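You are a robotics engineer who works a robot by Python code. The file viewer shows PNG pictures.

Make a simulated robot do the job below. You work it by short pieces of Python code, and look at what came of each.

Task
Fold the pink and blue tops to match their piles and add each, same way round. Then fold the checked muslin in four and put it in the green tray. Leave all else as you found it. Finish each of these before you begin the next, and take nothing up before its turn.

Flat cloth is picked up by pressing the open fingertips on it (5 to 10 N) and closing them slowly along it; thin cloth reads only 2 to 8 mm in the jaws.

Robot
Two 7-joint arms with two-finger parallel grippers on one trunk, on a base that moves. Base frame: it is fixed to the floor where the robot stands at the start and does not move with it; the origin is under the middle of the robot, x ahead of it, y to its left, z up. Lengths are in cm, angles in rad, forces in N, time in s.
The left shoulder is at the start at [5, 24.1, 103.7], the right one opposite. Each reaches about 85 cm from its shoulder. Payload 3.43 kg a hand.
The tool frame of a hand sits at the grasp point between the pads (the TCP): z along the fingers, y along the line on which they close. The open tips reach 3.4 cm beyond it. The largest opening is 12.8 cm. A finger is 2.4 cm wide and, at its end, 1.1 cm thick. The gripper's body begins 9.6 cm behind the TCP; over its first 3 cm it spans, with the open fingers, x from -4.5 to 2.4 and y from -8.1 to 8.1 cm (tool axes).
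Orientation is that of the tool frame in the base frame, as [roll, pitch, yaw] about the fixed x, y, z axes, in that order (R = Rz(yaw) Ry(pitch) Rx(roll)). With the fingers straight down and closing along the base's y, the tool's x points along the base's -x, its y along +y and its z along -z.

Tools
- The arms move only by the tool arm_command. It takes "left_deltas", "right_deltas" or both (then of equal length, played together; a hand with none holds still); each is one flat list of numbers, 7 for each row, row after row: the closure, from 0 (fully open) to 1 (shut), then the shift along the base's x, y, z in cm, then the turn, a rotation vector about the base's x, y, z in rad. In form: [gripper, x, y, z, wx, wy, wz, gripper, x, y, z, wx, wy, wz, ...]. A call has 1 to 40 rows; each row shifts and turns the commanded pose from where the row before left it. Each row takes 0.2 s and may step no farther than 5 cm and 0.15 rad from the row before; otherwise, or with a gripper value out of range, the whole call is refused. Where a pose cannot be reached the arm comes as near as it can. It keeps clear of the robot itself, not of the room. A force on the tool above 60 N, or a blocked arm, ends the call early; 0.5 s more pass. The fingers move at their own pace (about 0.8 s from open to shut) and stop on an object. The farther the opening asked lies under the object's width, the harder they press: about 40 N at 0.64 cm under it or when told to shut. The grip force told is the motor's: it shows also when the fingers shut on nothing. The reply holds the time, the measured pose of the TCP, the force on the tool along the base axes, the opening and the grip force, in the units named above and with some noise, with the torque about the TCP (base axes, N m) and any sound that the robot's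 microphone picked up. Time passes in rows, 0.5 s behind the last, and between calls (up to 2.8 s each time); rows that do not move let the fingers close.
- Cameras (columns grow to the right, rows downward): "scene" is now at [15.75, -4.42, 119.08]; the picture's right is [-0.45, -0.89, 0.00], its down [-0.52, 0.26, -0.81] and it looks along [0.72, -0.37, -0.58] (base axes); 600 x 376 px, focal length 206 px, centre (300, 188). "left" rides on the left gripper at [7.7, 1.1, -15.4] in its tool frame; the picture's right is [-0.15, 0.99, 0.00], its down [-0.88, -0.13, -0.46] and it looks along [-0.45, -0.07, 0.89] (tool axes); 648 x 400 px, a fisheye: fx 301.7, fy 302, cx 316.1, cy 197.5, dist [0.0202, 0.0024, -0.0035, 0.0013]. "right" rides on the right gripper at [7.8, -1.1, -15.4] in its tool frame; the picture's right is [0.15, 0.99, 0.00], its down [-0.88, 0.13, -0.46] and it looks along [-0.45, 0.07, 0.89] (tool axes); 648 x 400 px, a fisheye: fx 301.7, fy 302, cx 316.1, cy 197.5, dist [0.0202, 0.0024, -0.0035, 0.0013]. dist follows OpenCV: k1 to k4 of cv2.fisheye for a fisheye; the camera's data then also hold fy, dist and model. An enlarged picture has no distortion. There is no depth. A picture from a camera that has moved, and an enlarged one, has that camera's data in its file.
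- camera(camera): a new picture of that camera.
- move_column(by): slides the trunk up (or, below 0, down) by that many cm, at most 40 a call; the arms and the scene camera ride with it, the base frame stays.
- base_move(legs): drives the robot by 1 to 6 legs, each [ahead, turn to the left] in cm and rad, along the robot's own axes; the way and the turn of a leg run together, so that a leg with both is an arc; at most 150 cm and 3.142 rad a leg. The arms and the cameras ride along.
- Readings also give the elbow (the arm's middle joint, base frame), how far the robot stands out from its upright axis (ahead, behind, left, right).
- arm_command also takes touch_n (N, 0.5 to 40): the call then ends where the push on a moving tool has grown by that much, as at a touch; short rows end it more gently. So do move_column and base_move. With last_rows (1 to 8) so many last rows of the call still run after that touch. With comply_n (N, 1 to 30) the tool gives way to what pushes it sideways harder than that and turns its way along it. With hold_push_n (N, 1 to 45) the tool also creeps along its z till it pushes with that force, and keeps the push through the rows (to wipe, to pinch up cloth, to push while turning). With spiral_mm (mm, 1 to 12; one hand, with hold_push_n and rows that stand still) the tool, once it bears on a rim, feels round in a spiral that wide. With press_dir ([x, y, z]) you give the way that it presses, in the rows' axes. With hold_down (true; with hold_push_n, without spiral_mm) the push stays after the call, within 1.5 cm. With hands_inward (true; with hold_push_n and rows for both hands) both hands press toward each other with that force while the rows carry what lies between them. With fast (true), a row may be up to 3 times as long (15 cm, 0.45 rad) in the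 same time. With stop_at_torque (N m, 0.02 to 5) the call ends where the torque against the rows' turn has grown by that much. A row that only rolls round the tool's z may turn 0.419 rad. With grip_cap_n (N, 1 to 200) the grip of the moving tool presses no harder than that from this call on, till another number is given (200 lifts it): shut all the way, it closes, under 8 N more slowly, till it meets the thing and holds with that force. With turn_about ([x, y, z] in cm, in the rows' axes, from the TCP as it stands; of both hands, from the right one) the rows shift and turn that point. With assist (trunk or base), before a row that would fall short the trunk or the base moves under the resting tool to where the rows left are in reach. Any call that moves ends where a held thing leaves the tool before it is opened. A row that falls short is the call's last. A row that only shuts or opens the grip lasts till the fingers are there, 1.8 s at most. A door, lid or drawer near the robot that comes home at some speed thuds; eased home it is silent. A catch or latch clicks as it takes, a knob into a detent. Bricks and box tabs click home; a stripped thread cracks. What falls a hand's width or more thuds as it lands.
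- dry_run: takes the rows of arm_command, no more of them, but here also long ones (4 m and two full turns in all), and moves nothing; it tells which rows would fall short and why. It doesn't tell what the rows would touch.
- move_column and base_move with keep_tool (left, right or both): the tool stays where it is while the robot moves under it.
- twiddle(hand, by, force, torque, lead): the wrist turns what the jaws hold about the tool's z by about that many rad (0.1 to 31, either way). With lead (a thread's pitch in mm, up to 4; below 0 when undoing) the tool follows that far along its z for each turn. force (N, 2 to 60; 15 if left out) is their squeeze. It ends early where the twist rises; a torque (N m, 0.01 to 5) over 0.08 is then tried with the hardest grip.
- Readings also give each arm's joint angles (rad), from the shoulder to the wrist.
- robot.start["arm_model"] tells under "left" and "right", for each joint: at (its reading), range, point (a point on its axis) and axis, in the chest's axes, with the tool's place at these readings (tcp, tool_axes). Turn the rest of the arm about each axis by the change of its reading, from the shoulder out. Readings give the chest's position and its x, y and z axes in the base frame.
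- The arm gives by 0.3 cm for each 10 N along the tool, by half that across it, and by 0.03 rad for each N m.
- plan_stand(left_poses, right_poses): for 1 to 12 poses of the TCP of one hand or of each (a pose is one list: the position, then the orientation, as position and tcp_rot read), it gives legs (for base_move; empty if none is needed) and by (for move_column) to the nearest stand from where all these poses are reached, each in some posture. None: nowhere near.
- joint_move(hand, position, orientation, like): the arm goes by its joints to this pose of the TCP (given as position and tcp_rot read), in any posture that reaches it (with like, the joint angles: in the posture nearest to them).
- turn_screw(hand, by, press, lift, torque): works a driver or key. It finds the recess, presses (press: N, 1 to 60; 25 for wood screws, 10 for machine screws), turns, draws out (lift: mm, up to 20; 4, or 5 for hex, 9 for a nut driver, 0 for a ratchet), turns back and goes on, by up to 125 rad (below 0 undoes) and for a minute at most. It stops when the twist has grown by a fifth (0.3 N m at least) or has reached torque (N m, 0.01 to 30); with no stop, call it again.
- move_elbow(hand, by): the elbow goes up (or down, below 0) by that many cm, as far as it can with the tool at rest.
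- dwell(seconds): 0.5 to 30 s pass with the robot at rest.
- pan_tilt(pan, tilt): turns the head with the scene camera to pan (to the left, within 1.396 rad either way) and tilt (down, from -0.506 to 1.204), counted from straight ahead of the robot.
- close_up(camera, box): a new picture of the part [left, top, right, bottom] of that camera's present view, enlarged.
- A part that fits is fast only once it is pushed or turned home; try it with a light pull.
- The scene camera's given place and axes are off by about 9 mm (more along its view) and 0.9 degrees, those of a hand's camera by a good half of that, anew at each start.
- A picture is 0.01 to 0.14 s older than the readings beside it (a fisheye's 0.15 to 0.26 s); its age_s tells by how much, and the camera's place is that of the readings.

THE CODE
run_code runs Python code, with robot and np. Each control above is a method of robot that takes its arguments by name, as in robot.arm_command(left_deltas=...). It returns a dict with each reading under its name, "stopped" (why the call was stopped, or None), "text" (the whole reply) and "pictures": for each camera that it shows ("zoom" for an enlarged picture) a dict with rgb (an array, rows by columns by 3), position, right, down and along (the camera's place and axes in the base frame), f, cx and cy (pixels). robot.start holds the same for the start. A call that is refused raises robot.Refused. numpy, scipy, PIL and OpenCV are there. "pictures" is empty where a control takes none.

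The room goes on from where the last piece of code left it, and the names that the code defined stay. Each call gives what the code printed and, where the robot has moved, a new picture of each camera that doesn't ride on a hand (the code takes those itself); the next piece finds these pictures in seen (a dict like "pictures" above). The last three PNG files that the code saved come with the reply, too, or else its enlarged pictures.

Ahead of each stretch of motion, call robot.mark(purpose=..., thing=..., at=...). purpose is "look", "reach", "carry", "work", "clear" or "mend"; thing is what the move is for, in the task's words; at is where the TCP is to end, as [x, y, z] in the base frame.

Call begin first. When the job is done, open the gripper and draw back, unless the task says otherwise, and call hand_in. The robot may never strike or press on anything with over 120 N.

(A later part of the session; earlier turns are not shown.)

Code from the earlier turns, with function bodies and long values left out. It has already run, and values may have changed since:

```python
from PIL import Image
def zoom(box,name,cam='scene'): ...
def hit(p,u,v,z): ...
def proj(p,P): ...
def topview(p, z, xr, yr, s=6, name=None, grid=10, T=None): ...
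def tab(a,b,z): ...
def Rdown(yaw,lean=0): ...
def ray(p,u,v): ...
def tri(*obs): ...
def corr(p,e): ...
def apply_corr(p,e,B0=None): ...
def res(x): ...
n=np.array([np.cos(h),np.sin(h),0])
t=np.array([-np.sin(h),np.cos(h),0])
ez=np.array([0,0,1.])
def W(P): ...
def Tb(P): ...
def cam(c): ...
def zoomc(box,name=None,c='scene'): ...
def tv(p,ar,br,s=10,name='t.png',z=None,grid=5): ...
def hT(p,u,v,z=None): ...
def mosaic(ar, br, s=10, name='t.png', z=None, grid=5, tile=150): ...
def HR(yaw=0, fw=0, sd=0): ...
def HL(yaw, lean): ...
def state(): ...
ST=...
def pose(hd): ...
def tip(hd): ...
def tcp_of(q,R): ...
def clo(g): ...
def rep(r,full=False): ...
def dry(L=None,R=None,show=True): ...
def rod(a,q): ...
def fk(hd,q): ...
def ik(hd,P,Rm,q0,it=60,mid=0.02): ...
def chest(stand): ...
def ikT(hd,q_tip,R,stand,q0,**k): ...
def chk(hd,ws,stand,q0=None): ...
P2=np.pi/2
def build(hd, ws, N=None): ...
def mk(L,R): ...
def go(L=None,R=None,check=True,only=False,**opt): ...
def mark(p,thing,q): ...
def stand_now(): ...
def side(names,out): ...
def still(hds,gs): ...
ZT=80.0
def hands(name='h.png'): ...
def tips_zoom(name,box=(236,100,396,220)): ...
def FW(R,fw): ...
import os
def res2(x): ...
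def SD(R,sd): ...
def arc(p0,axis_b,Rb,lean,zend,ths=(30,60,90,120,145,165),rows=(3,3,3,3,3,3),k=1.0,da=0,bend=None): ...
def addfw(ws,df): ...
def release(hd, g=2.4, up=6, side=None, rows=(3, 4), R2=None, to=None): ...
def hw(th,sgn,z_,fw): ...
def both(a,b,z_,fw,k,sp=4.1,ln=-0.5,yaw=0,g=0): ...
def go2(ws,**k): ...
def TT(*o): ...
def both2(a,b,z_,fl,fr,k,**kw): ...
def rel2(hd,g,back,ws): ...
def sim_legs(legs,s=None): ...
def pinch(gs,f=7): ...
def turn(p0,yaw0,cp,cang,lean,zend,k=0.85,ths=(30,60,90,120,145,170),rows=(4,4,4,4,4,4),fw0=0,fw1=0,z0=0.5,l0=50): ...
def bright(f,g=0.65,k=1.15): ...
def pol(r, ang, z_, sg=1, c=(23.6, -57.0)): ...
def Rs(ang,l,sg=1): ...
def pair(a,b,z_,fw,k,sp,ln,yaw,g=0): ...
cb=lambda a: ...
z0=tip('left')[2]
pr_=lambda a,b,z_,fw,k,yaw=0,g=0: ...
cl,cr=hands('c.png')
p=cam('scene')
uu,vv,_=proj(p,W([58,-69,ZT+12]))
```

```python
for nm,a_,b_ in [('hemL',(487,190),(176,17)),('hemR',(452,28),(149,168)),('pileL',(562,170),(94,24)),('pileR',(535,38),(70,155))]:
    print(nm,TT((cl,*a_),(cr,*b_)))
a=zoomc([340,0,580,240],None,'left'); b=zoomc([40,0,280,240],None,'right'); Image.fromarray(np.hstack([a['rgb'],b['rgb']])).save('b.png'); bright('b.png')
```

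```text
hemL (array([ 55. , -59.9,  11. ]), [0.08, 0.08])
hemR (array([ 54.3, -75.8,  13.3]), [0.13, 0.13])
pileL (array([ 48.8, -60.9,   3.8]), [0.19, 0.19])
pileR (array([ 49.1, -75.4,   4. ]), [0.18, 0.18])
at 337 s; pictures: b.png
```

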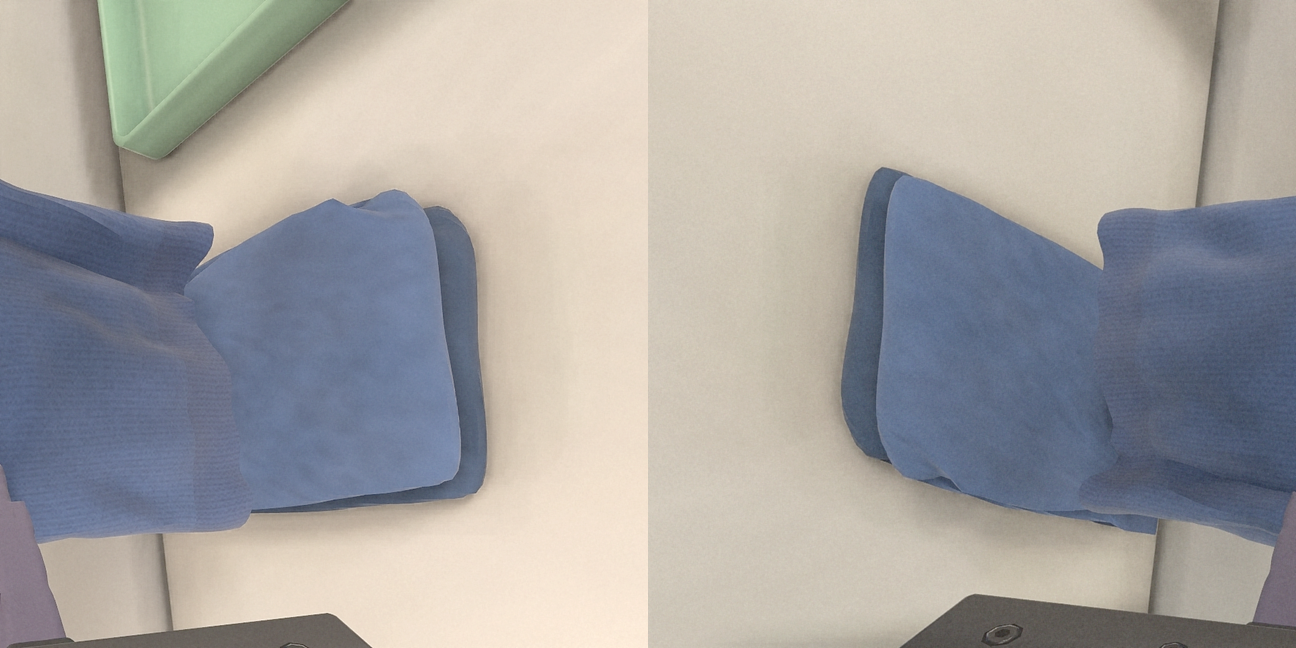

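```python
mark('carry','blue top',(58,-63.3,14))
rep(robot.base_move(legs=[[2.5,0]])); print(stand_now())
def pq(a,z_,fl,fr,k,b=-68.8,g=0): return [pair(a,b,z_,fl,k,5.55,-0.45,0,g)[0],pair(a,b,z_,fr,k,5.55,-0.55,0,g)[1]]
ws=[pq(67.6,26,1.1,1.3,6),pq(67.6,21.3,1.1,1.3,5),pq(64,18.3,1.1,1.25,4),pq(59,14.5,1.05,1.15,5)]
go2(ws)
cl,cr=hands('c.png'); bright('c.png',0.75,1.0); p=cam('scene'); uu,vv,_=proj(p,W([58,-69,ZT+8])); zoomc([uu-75,vv-47,uu+75,vv+47],'a.png'); bright('a.png')
```

```text
t=338.0 stop=None
 l tip [ 60.5 -63.4  27.9] gap 0.99 grip 34 F [-0.8, -1.4, 0.1]
 r tip [ 60.5 -74.7  28. ] gap 0.86 grip 30 F [-1.7, -2.4, -2.6]
(np.float64(-16.082585468500408), np.float64(-75.55213395165208), -0.017999999999999988, np.float64(115.95))
t=343.1 stop=None
 l tip [ 59.1 -63.3  14.4] gap 0.99 grip 34 F [-0.5, -1.3, -0.7]
 r tip [ 59.1 -74.4  14.5] gap 0.86 grip 30 F [-1.8, -2.2, -1.8] 
  left joints allow a turn about the tool's z of: [3.316, -5.061] right joints allow a turn about the tool's z of: [2.967, -2.967]
at 343 s; pictures: scene, c.png, a.png
```

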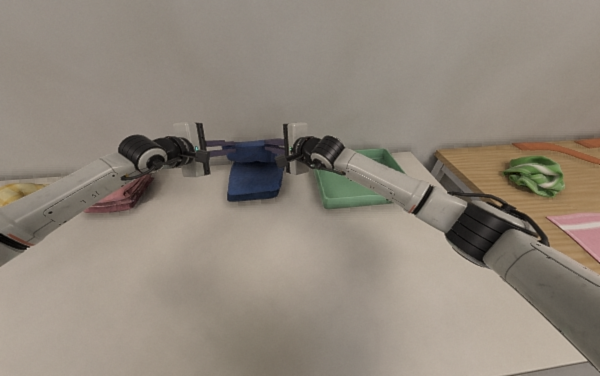

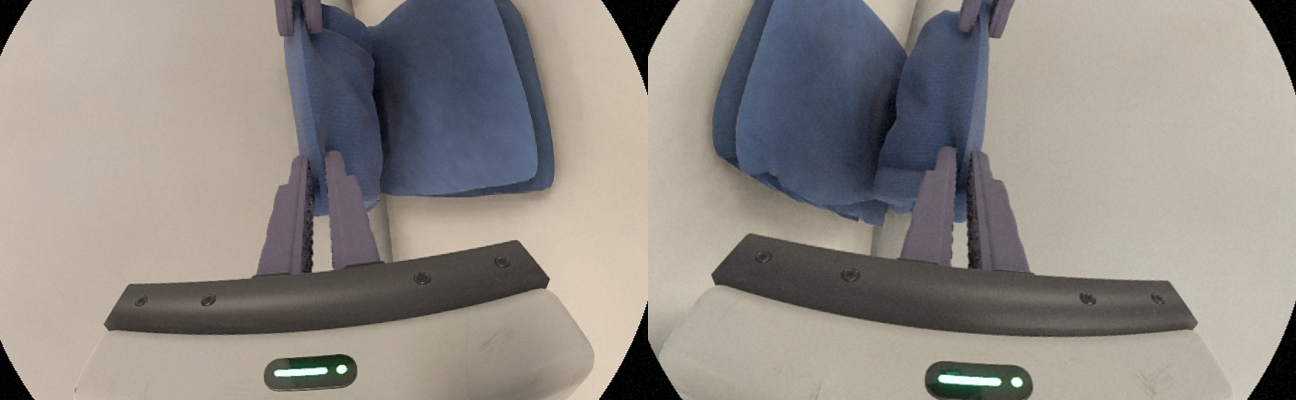

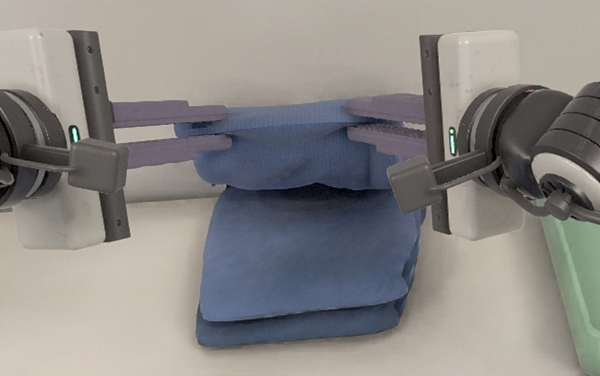

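```python
mark('carry','blue top',(49.2,-63.3,7))
go2([pq(53.5,10.3,1.0,1.05,5),pq(49.2,7.2,0.95,1.0,5)])
cl,cr=hands('c.png'); bright('c.png',0.75,1.0); zoomc([uu-65,vv-35,uu+65,vv+47],'a.png'); bright('a.png')
```

```text
t=345.7 stop=None
 l tip [ 49.3 -63.2   7.3] gap 0.99 grip 35 F [-0.6, -1.5, 1.1]
 r tip [ 49.2 -74.3   7.3] gap 0.86 grip 30 F [-0.5, -1.7, 0.1] 
  left joints allow a turn about the tool's z of: [3.142, -4.712] right joints allow a turn about the tool's z of: [2.793, -2.967]
at 346 s; pictures: scene, c.png, a.png
```

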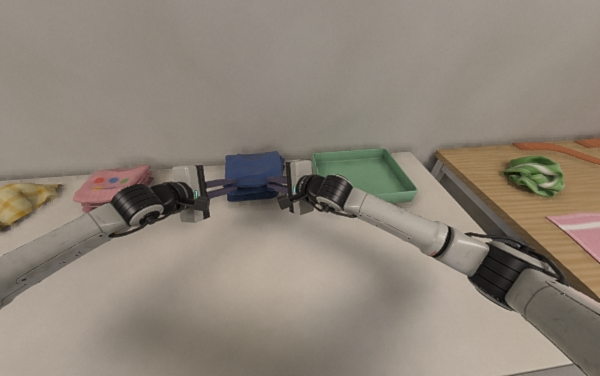

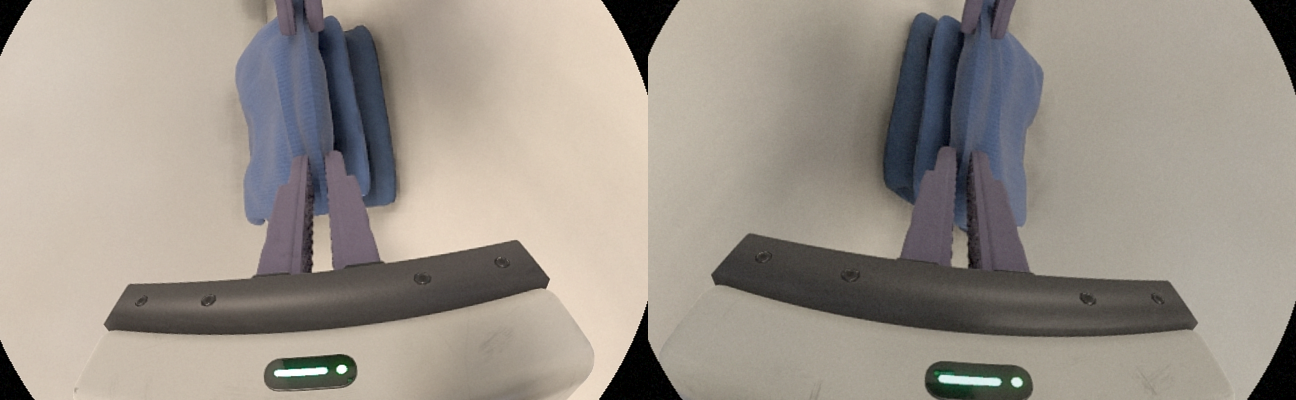

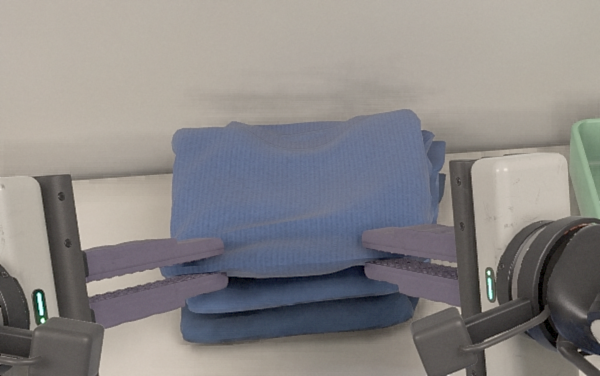

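```python
mark('clear','blue top',(40,-54,22))
go(L=rel2('left',3.0,4.5,[((41,-54,22),FW(HL(P2,-0.45),0.5),3,7)]),R=rel2('right',3.0,4.5,[((41,-84,22),FW(HL(-P2,-0.45),0.5),3,7)]))
cl,cr=hands('c.png'); bright('c.png',0.75,1.0); zq=zoomc([uu-55,vv-25,uu+55,vv+44],'a.png'); bright('a.png')
def around(c,P,hw,name=None):
    p=cam(c); u_,v_,_=proj(p,W([P[0],P[1],P[2]+ZT])); H,Wd=p['rgb'].shape[:2]; hh=hw if c!='scene' else hw*0.63
    u_=np.clip(u_,hw,Wd-hw); v_=np.clip(v_,hh,H-hh); return zoomc([u_-hw,v_-hh,u_+hw,v_+hh],name,c)
a=around('left',(58,-69,5),90); b=around('right',(58,-69,5),90); Image.fromarray(np.hstack([a['rgb'],b['rgb']])).save('b.png'); bright('b.png')
```

```text
t=349.1 stop=None
 l tip [ 40.8 -54.   22. ] gap 3.04 grip 0 F [0.5, -0.6, -0.6]
 r tip [ 41. -84.  22.] gap 2.94 grip 0 F [-0.9, -1.8, -2.0] 
  left joints allow a turn about the tool's z of: [1.92, -4.014] right joints allow a turn about the tool's z of: [4.014, -2.269]
at 349 s; pictures: scene, c.png, a.png, b.png
```

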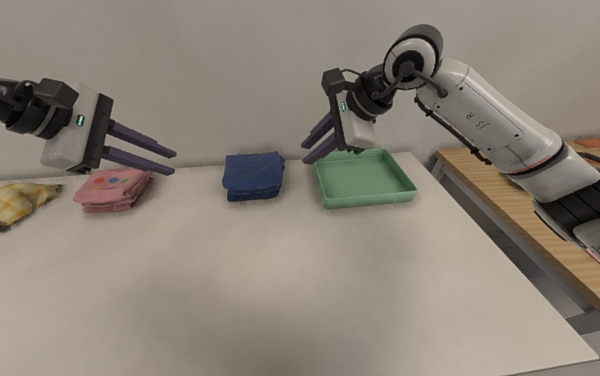

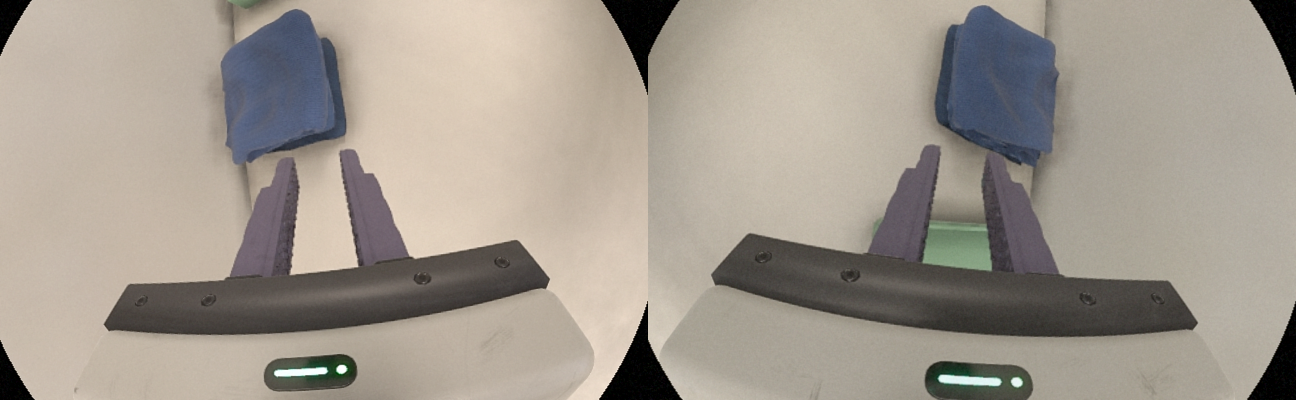

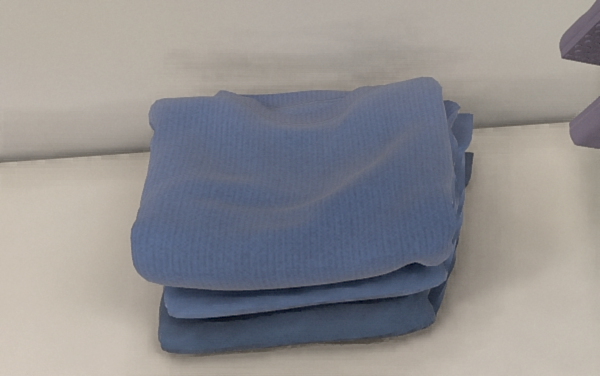

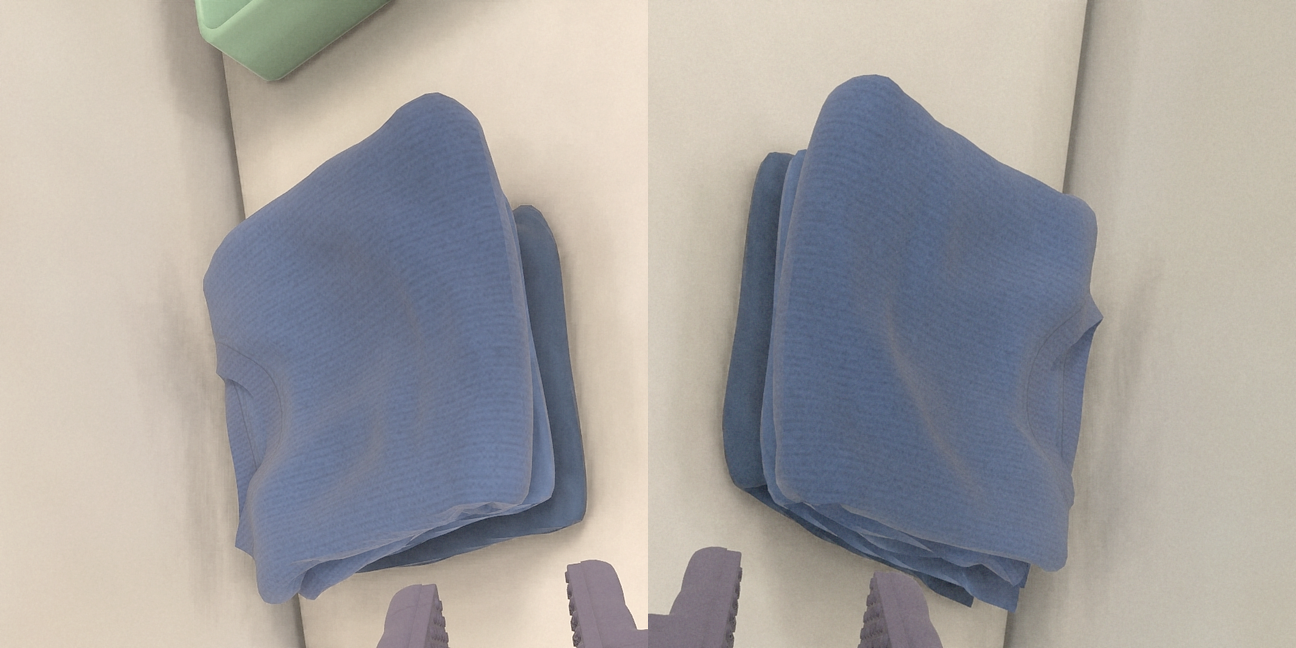

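```python
legs=[[-15,0.3],[0,1.289],[70,0],[14,-1.571]]
sim_legs(legs)
mark('reach','checked muslin',(36,22,22))
rep(robot.base_move(legs=legs)); print(stand_now())
cl,cr=hands('c.png')
around('scene',(55,10,2),60,'a.png')
a=around('left',(55,10,2),90); b=around('right',(55,10,2),90); Image.fromarray(np.hstack([a['rgb'],b['rgb']])).save('b.png')
```

```text
-30.8 -77.5 0.282
-30.8 -77.5 1.571
-30.9 -7.5 1.571
-21.9 1.4 0.0
t=361.0 stop=None
 l tip [32.6 25.  22. ] gap 3.04 grip 0 F [-1.5, -0.4, -1.0]
 r tip [33.8 -5.  22. ] gap 2.94 grip 0 F [-0.9, -2.2, -1.7]
(np.float64(-23.520906614356342), np.float64(1.3282138527843435), 0.021999999999999992, np.float64(115.98))
at 361 s; pictures: scene, c.png, a.png, b.png
```

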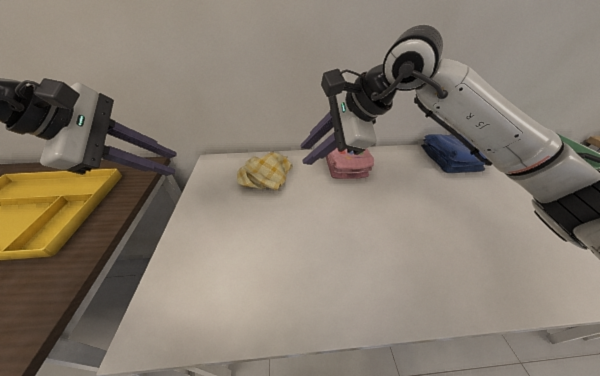

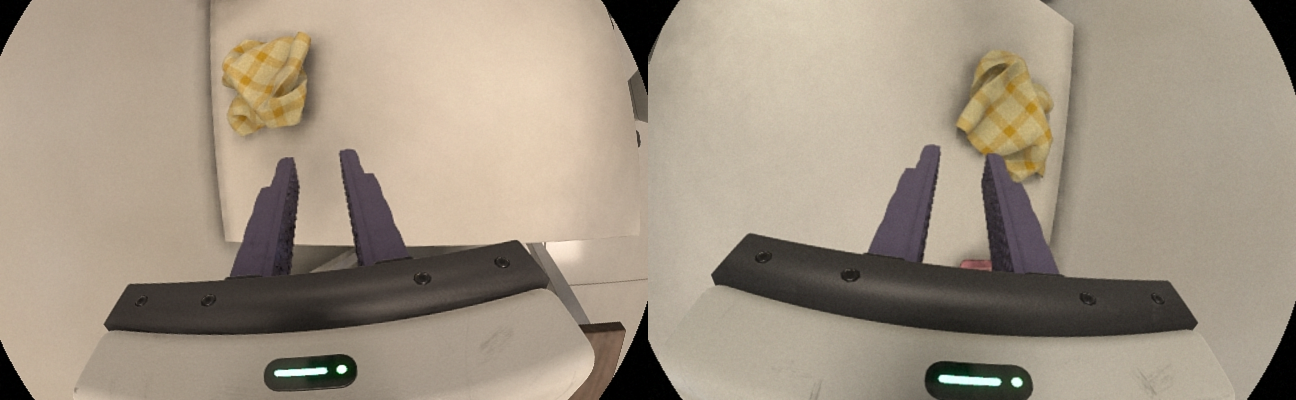

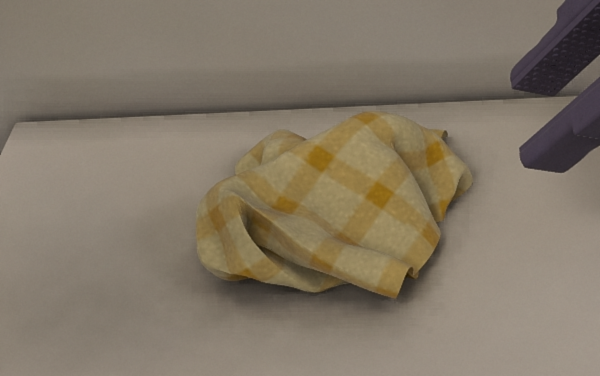

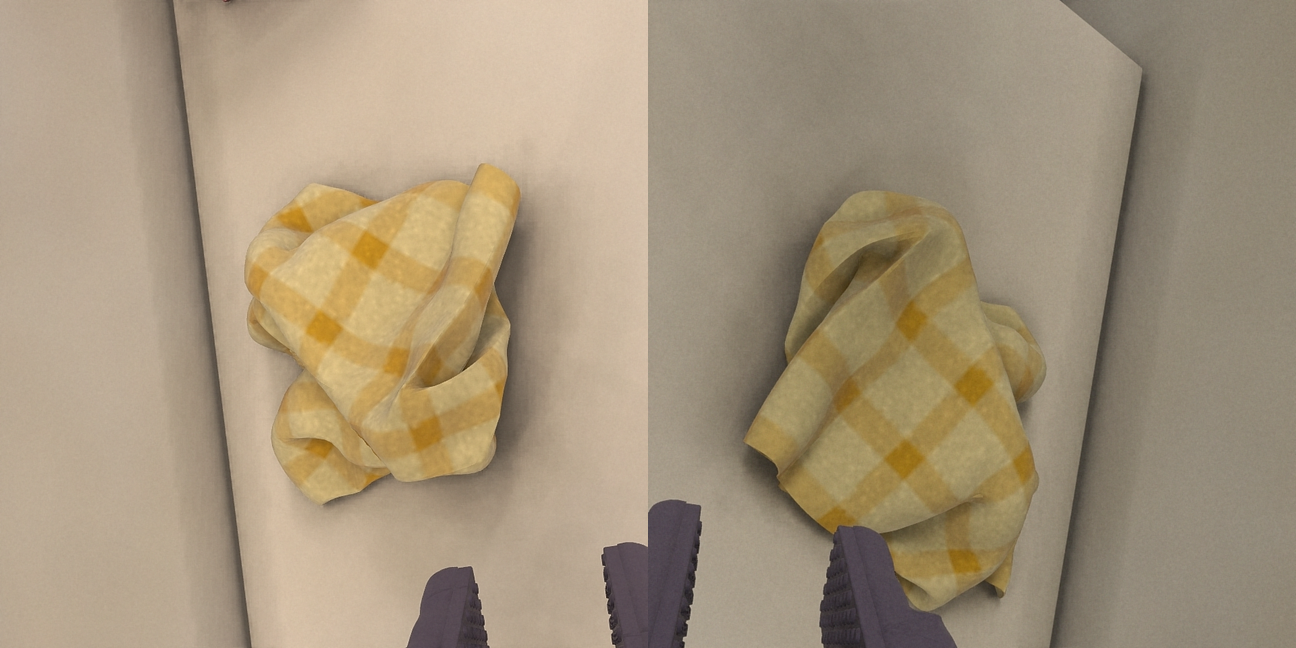

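```python
zm=around('scene',(54,8,2),36,'a.png')
zl=around('left',(55,10,2),56); zr=around('right',(54,7,2),70); Image.fromarray(np.hstack([zl['rgb'],zr['rgb']])).save('b.png')
tv(zl,(40,70),(-6,24),20,'l.png',z=ZT+3,grid=2); tv(zr,(40,70),(-6,24),20,'r.png',z=ZT+3,grid=2); side(['l.png','r.png'],'c.png'); os.remove('l.png'); os.remove('r.png')
```

```text
at 361 s; pictures: a.png, b.png, c.png
```

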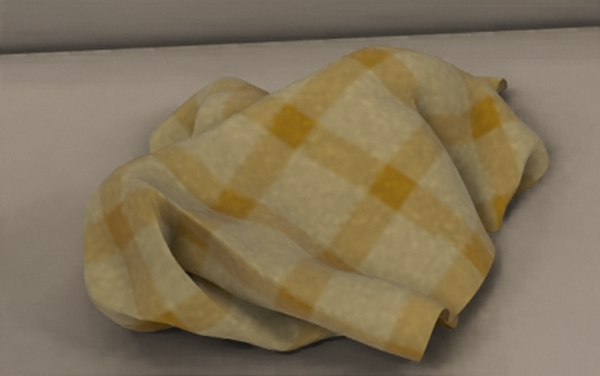

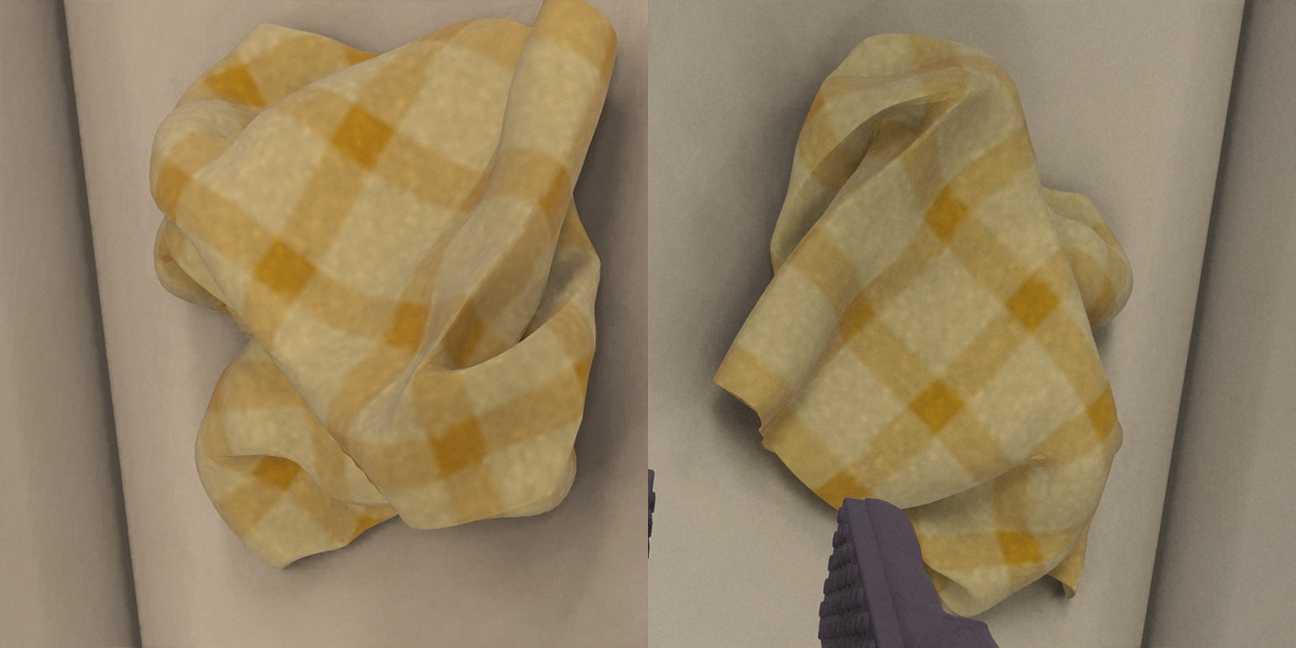

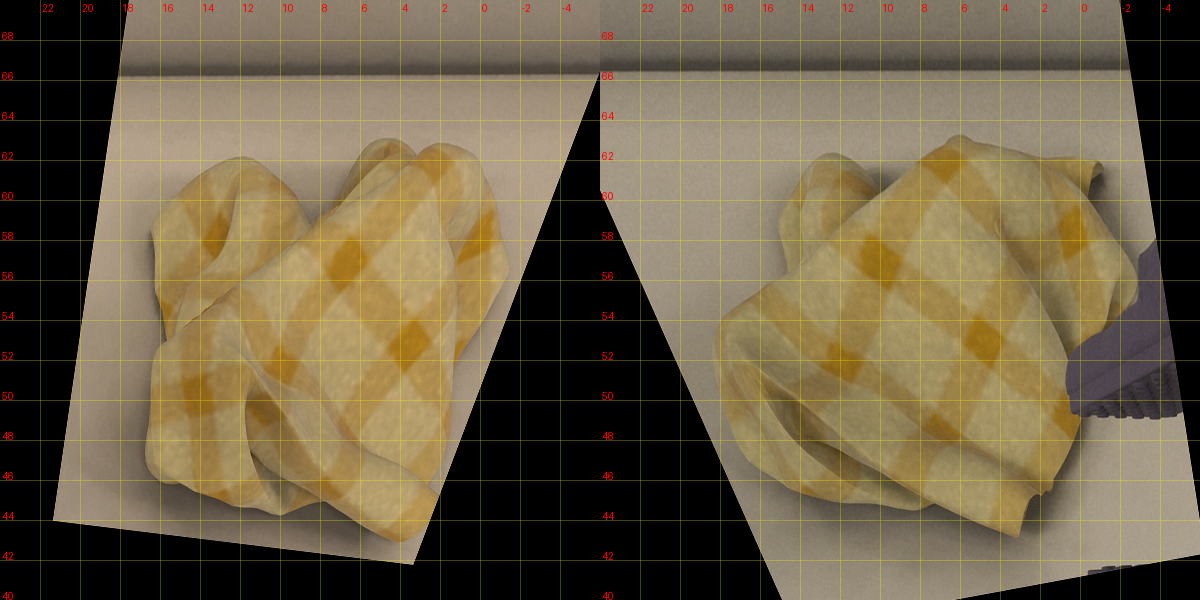

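```python
print(TT((zm,420,360),(zr,67,380)),TT((zm,445,310),(zr,110,415)),TT((zm,392,187),(zr,287,405),(zl,360,140)),TT((zm,292,123),(zr,385,305),(zl,285,265)))
yw=-P2+0.95-P2  # camera on the far side of the fingers
RM=HL(yw+np.pi-np.pi,0)
for yaw,lean in ((0.95-np.pi,-0.6),(0.95,0.6)):
    R=HL(yaw,lean); print((np.stack([n,t,ez])@R.as_matrix()).round(2).T)
    dry(None,[((42,0,8),R),((45,4.3,0.8),R)])
```

```text
(array([44.3,  3.5,  0.7]), [0.34, 0.34]) (array([45.3,  2.3,  2.4]), [0.31, 0.31]) (array([51.9,  4.3,  3.9]), [0.33, 0.26, 0.13]) (array([53.7,  8.3,  6.2]), [0.27, 0.29, 0.05])
[[ 0.48  0.67  0.56]
 [ 0.81 -0.58  0.  ]
 [ 0.33  0.46 -0.83]]
every row is in reach
[[-0.48 -0.67 -0.56]
 [-0.81  0.58  0.  ]
 [ 0.33  0.46 -0.83]]
right hand would fall short: row 1, 2 (row 1: joint 7 at its end (1 is at the shoulder); short by 2.0 cm and 0.262 rad; another posture of the arm reaches the last pose; with assist the robot looks for a place from which the rows are in reach)
at 361 s; pictures: scene
```

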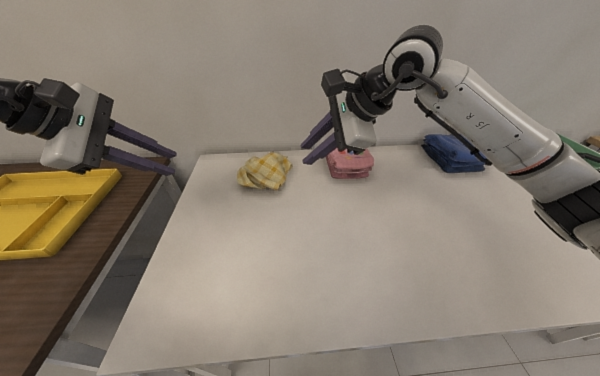

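```python
RM=HL(0.95-np.pi,-0.6)
mark('reach','checked muslin',(43.4,1,4.5))
go(R=[((39,-2.5,12),HL(-2.0,-0.55),4,5),((43.4,1,4.5),RM,4,5)])
cr=cam('right'); zr=zoomc([196,20,436,260],'a.png','right'); Image.fromarray(cr['rgb']).save('b.png')
```

```text
t=363.4 stop=None
 l tip [32.6 24.9 22. ] gap 3.04 grip 0 F [-1.4, -0.7, -0.4]
 r tip [43.5  1.   4.5] gap 3.96 grip 0 F [-0.7, -1.6, 0.3] 
  right joints allow a turn about the tool's z of: [3.665, -2.618]
at 363 s; pictures: scene, a.png, b.png
```

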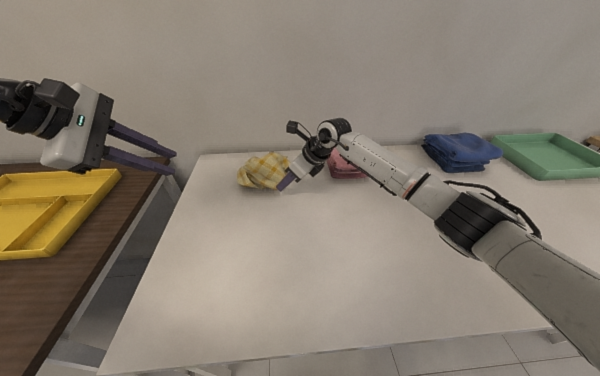

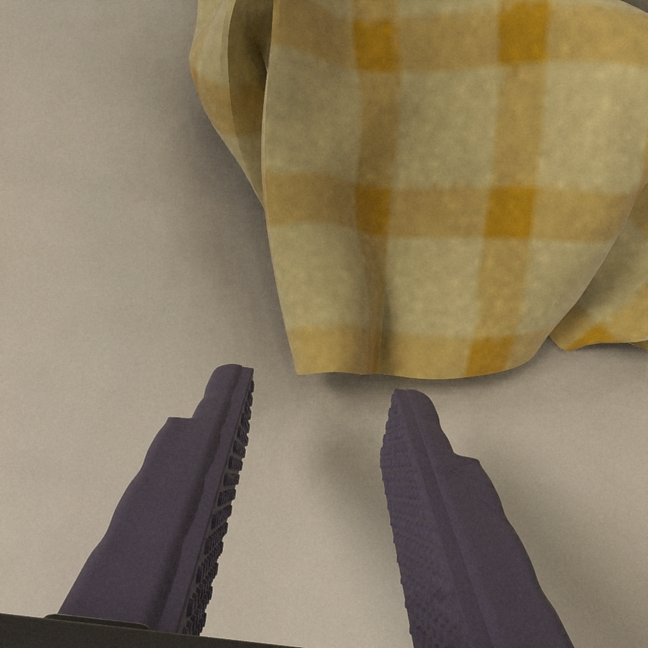

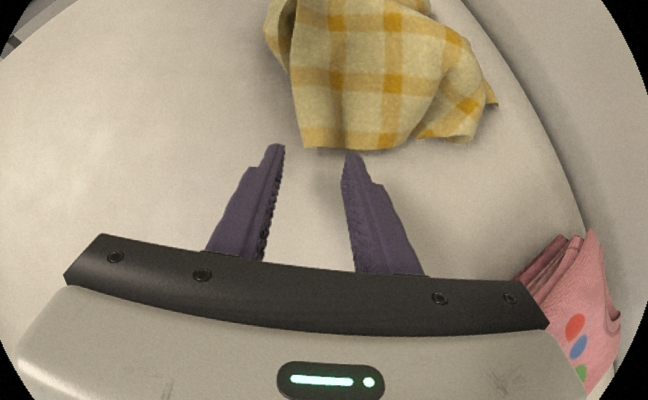

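```python
mark('reach','checked muslin',(45.3,3.7,0.9))
go(R=[((45.3,3.7,1.0),RM,4,5)])
mark('work','checked muslin',(25,-4,42))
pinch({'right':4},f=5)
RH=FW(HL(-1.9,-0.45),0.45)
go(R=[((44.5,3.5,7),RM,0,3),((38,2,22),FW(HL(-2.1,-0.55),0.15),0,6),((30,0,42),RH,0,8)])
cl,cr=hands('c.png')
```

```text
t=364.9 stop=None
 l tip [32.6 24.9 22. ] gap 3.04 grip 0 F [-1.4, -0.7, -0.4]
 r tip [45.2  3.7  1. ] gap 3.96 grip 0 F [-1.1, -2.7, -0.5] 
  right joints allow a turn about the tool's z of: [3.665, -2.618]
t=371.6 stop=None
 l tip [32.5 24.9 22. ] gap 3.04 grip 0 F [-1.4, -0.8, -0.3]
 r tip [45.2  3.7  0.7] gap 0.26 grip 8 F [-0.4, -2.8, 4.7] 
  right joints allow a turn about the tool's z of: [3.665, -2.618]
t=375.5 stop=None
 l tip [32.6 24.9 22. ] gap 3.04 grip 0 F [-1.2, -0.7, -0.9]
 r tip [30.  -0.  41.6] gap 0.23 grip 8 F [-0.7, -2.5, -2.3] 
  right joints allow a turn about the tool's z of: [3.142, -2.793]
at 377 s; pictures: scene, c.png
```

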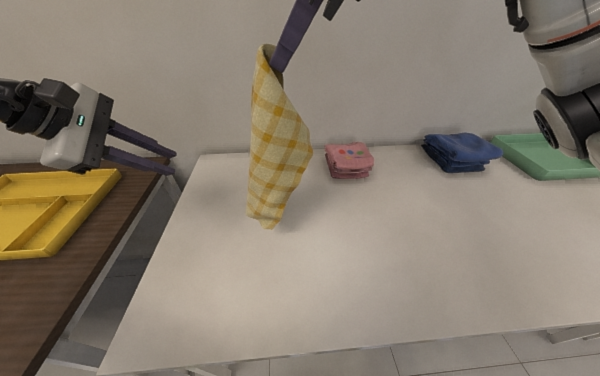

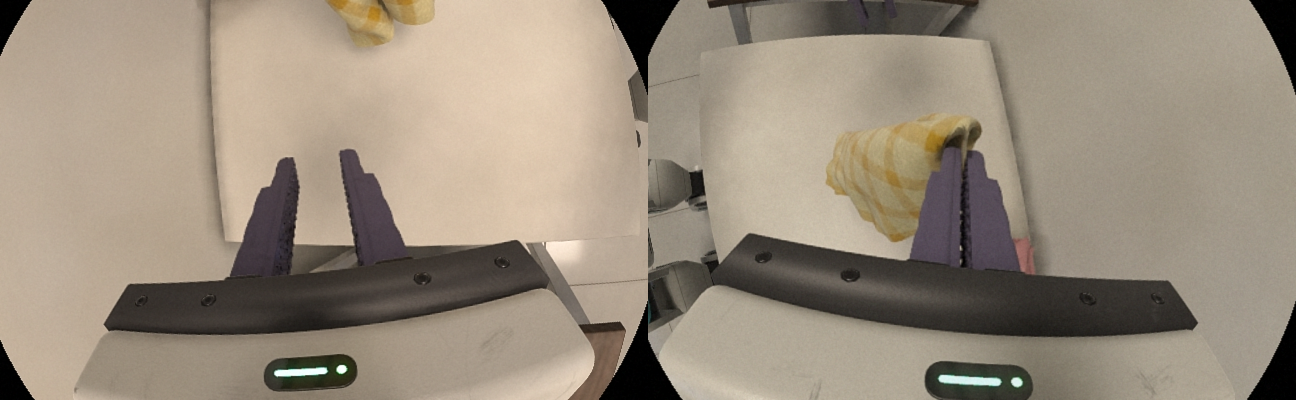

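```python
z1=zoomc([205,35,365,135],'l.png'); z2=zoomc([205,135,365,235],'r.png')
Image.fromarray(np.vstack([z1['rgb'],z2['rgb']])).save('a.png'); os.remove('l.png'); os.remove('r.png')
zr=zoomc([160,80,360,280],'b.png','right'); zl=zoomc([300,0,460,160],'c.png','left')
```

```text
at 380 s; pictures: a.png, b.png, c.png
```

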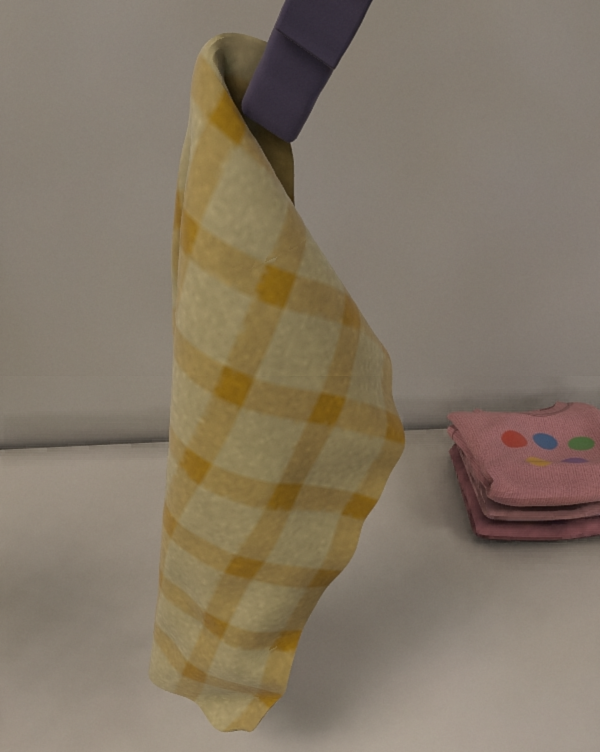

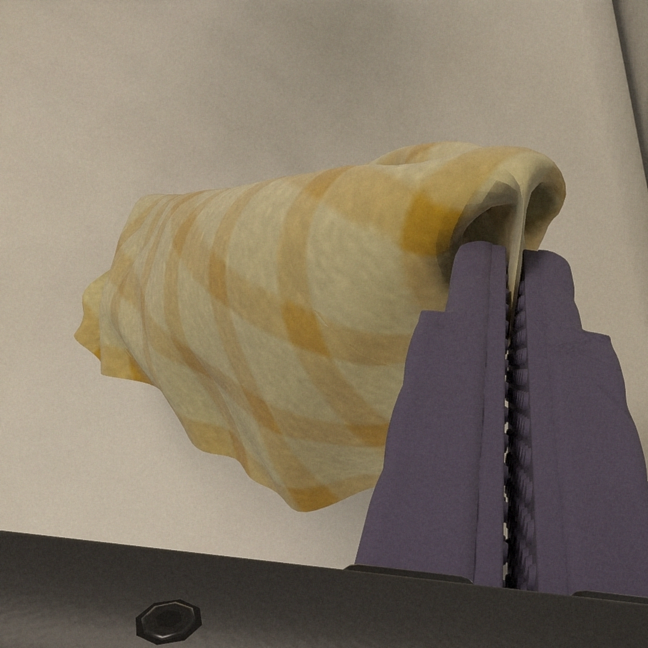

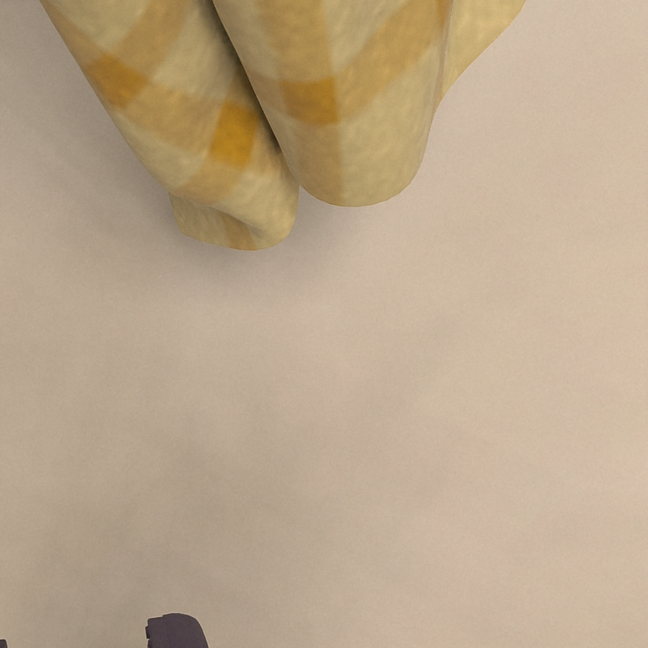

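```python
print('corner',TT((z2,403,64),(zr,300,510)))
print('sq1',TT((z1,227,120),(zr,422,222)),'sq2',TT((z1,275,283),(zr,303,325)),'sq3',TT((z2,325,33),(zr,288,425)))
print(ST['right_joint angles'],ST['left_joint angles'])
st=stand_now()
chk('right',[((30,0,41),RH),((24,-4,40),FW(HL(-3.0,0),0.2)),((22,-4,40),HR(-4.0,0.25,0.15))],st,ST['right_joint angles']);
```

```text
corner (array([28.3, -5.7, 25.7]), [0.13, 0.13])
sq1 (array([28.6,  2.1, 41.2]), [0.17, 0.17]) sq2 (array([27.2,  0.7, 35. ]), [0.19, 0.19]) sq3 (array([27.9, -1.9, 28. ]), [0.26, 0.26])
[1.71, 0.387, -0.86, 1.649, -1.799, 1.723, -0.134] [1.281, 1.033, -0.951, 1.77, -1.585, 1.307, -0.991]
r [30  0 41] err 0.0 0.00 [ 2.03  0.55 -1.34  1.67 -1.5   1.37 -0.1 ] el [  7. -37. 129.] wr [ 16. -11. 141.]
r [24 -4 40] err 0.0 0.00 [ 2.36  0.27 -1.74  1.29 -1.02  1.73  0.9 ] el [  4. -28. 137.] wr [ 19.  -4. 146.]
r [22 -4 40] err 0.0 0.00 [ 2.36  0.44 -1.67  1.51 -1.02  1.61  2.  ] el [  3. -34. 136.] wr [ 15.  -8. 146.]
at 380 s; pictures: none, as the robot has not moved
```

```python
mark('reach','checked muslin',(17,10,29))
RH2=HR(-3.8,0.32,0.12); RG=HL(np.pi-0.5,-1.1)
go(L=[((24,19,26),HL(2.15,-0.85),5,8),((17,9,29),RG,5,8)],R=[((31,-3,42),HR(-2.85,0.38,0.25),0,8),((32,-6,42),RH2,0,8)])
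cl,cr=hands('c.png'); z1=around('scene',(30,-4,28),90,'a.png'); zl=around('left',(28,-2,26),110,'b.png')
```

```text
DRY: left hand would fall short: row 13, 14, 15, 16 (row 13: joint 4 at its end (1 is at the shoulder); short by 0.7 cm and 0.035 rad; the last pose is in reach with the trunk moved by -15.0 cm; with assist the robot looks for a place from which the rows are in reach)
Traceback (most recent call last):
  File "code104", line 4, in <module>
    go(L=[((24,19,26),HL(2.15,-0.85),5,8),((17,9,29),RG,5,8)],R=[((31,-3,42),HR(-2.85,0.38,0.25),0,8),((32,-6,42),RH2,0,8)])
    ~~^^^^^^^^^^^^^^^^^^^^^^^^^^^^^^^^^^^^^^^^^^^^^^^^^^^^^^^^^^^^^^^^^^^^^^^^^^^^^^^^^^^^^^^^^^^^^^^^^^^^^^^^^^^^^^^^^^^^^^
  File "code16", line 28, in go
    raise RuntimeError('falls short')
RuntimeError: falls short
at 380 s; pictures: scene
```

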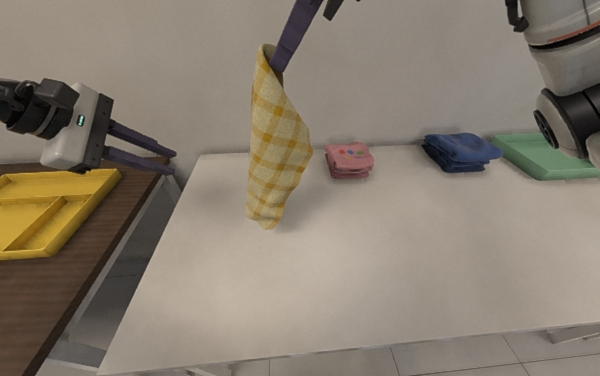

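```python
RH2=HR(-4.15,0.32,0.12); RG=HL(np.pi-0.9,-1.1)
go(L=[((28,19,25),HL(1.95,-0.85),5,9),((23,9,28),RG,5,9)],R=[((31,-3,42),HR(-3.0,0.38,0.25),0,9),((32,-6,42),RH2,0,9)])
cl,cr=hands('c.png'); z1=around('scene',(30,-4,28),90,'a.png'); zl=around('left',(28,-2,26),110,'b.png')
```

```text
t=384.0 stop=None
 l tip [22.9  9.  28. ] gap 5.02 grip 0 F [-0.5, -0.8, 0.1]
 r tip [32.  -6.1 41.9] gap 0.23 grip 8 F [0.3, -1.1, -1.0] 
  left joints allow a turn about the tool's z of: [3.316, -2.793] right joints allow a turn about the tool's z of: [1.047, -4.887]
at 388 s; pictures: scene, c.png, a.png, b.png
```

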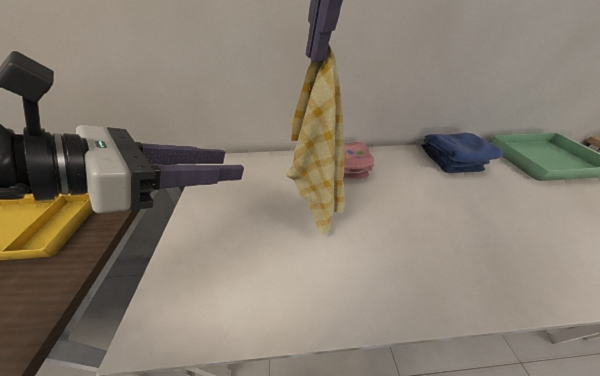

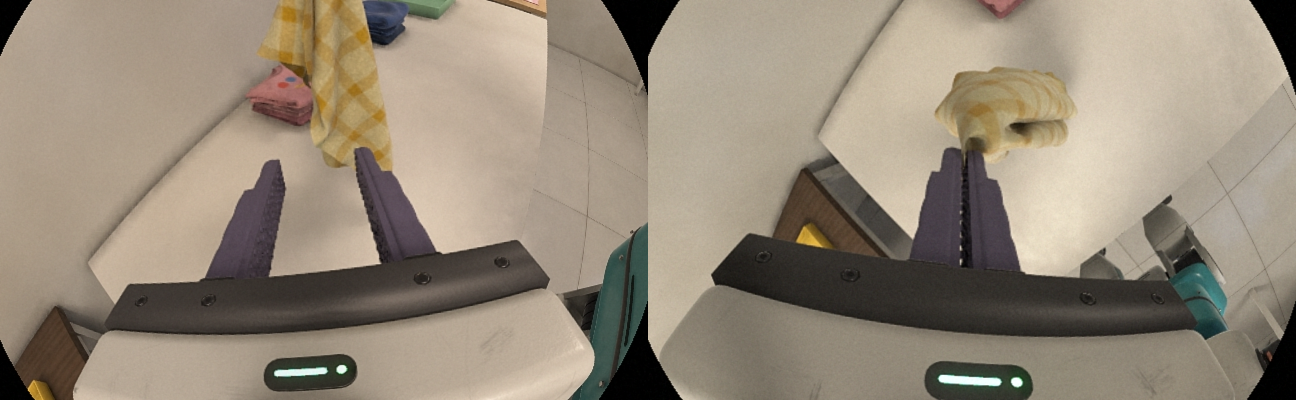

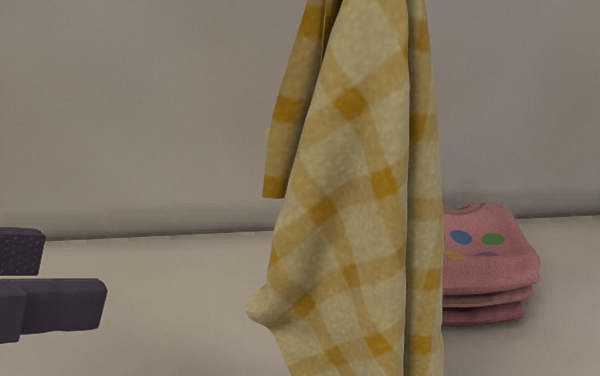

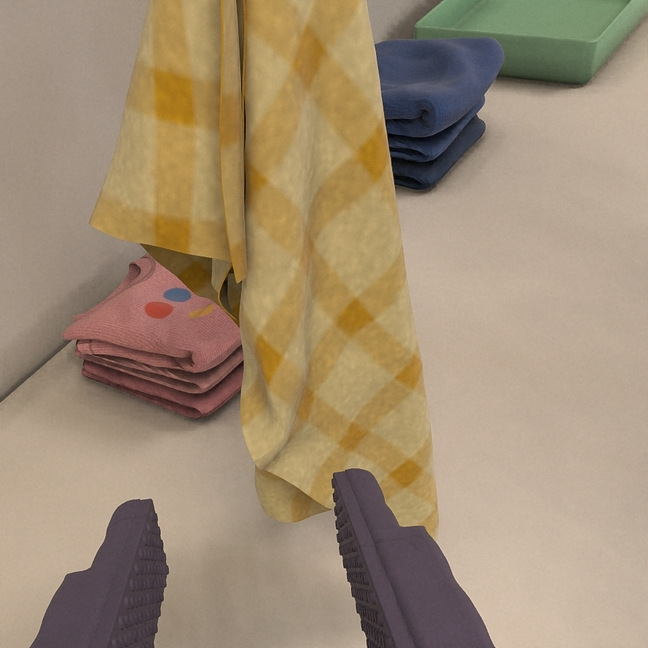

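```python
zs1=zoomc([262,115,342,195],'a.png'); zl1=zoomc([235,10,405,180],'b.png','left'); zr1=zoomc([270,50,440,220],'c.png','right')
print('upper corner',TT((z1,263,197),(zl,90,225)),TT((z1,283,197),(zl,240,281)),TT((z1,263,197),(zl,240,281)))
print('lower',TT((z1,247,308),(zl,258,465)),TT((z1,270,328),(zl,330,505)))
```

```text
upper corner (array([37.9, -1.9, 25.9]), [2.48, 2.48]) (array([31.7, -2.9, 26.6]), [0.02, 0.02]) (array([30.7, -1.6, 27.4]), [0.16, 0.16])
lower (array([30.1, -0.2, 18.9]), [0.04, 0.04]) (array([26.8, -1. , 18.5]), [1.16, 1.16])
at 389 s; pictures: a.png, b.png, c.png
```

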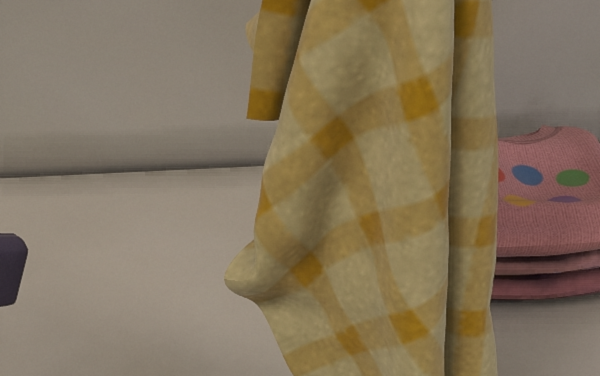

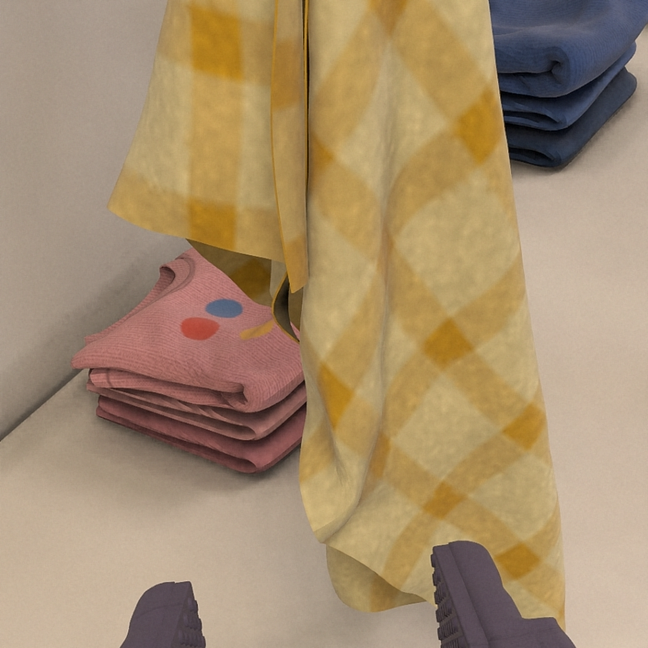

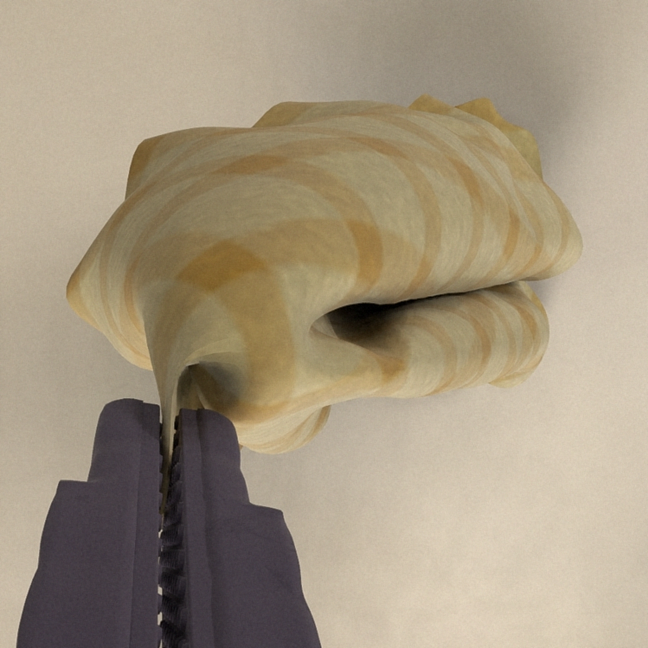

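```python
M_=np.stack([n,t,ez]); RG=HL(np.pi-0.93,-1.15); dz=M_@RG.apply([0,0,1]); tgt=np.array([31.6,-2.8,28.0])
mark('reach','checked muslin',tgt)
go(L=[(tgt-4.5*dz,RG,2.4,7)])
zs1=around('scene',(30,-1,27.5),45,'a.png'); zl1=zoomc([250,60,390,200],'b.png','left')
```

```text
t=390.7 stop=None
 l tip [29.2  0.6 29.8] gap 2.44 grip 0 F [-0.9, -0.1, -0.2]
 r tip [32. -6. 42.] gap 0.23 grip 8 F [0.1, -2.0, -1.2] 
  left joints allow a turn about the tool's z of: [4.712, -3.316]
at 391 s; pictures: scene, a.png, b.png
```

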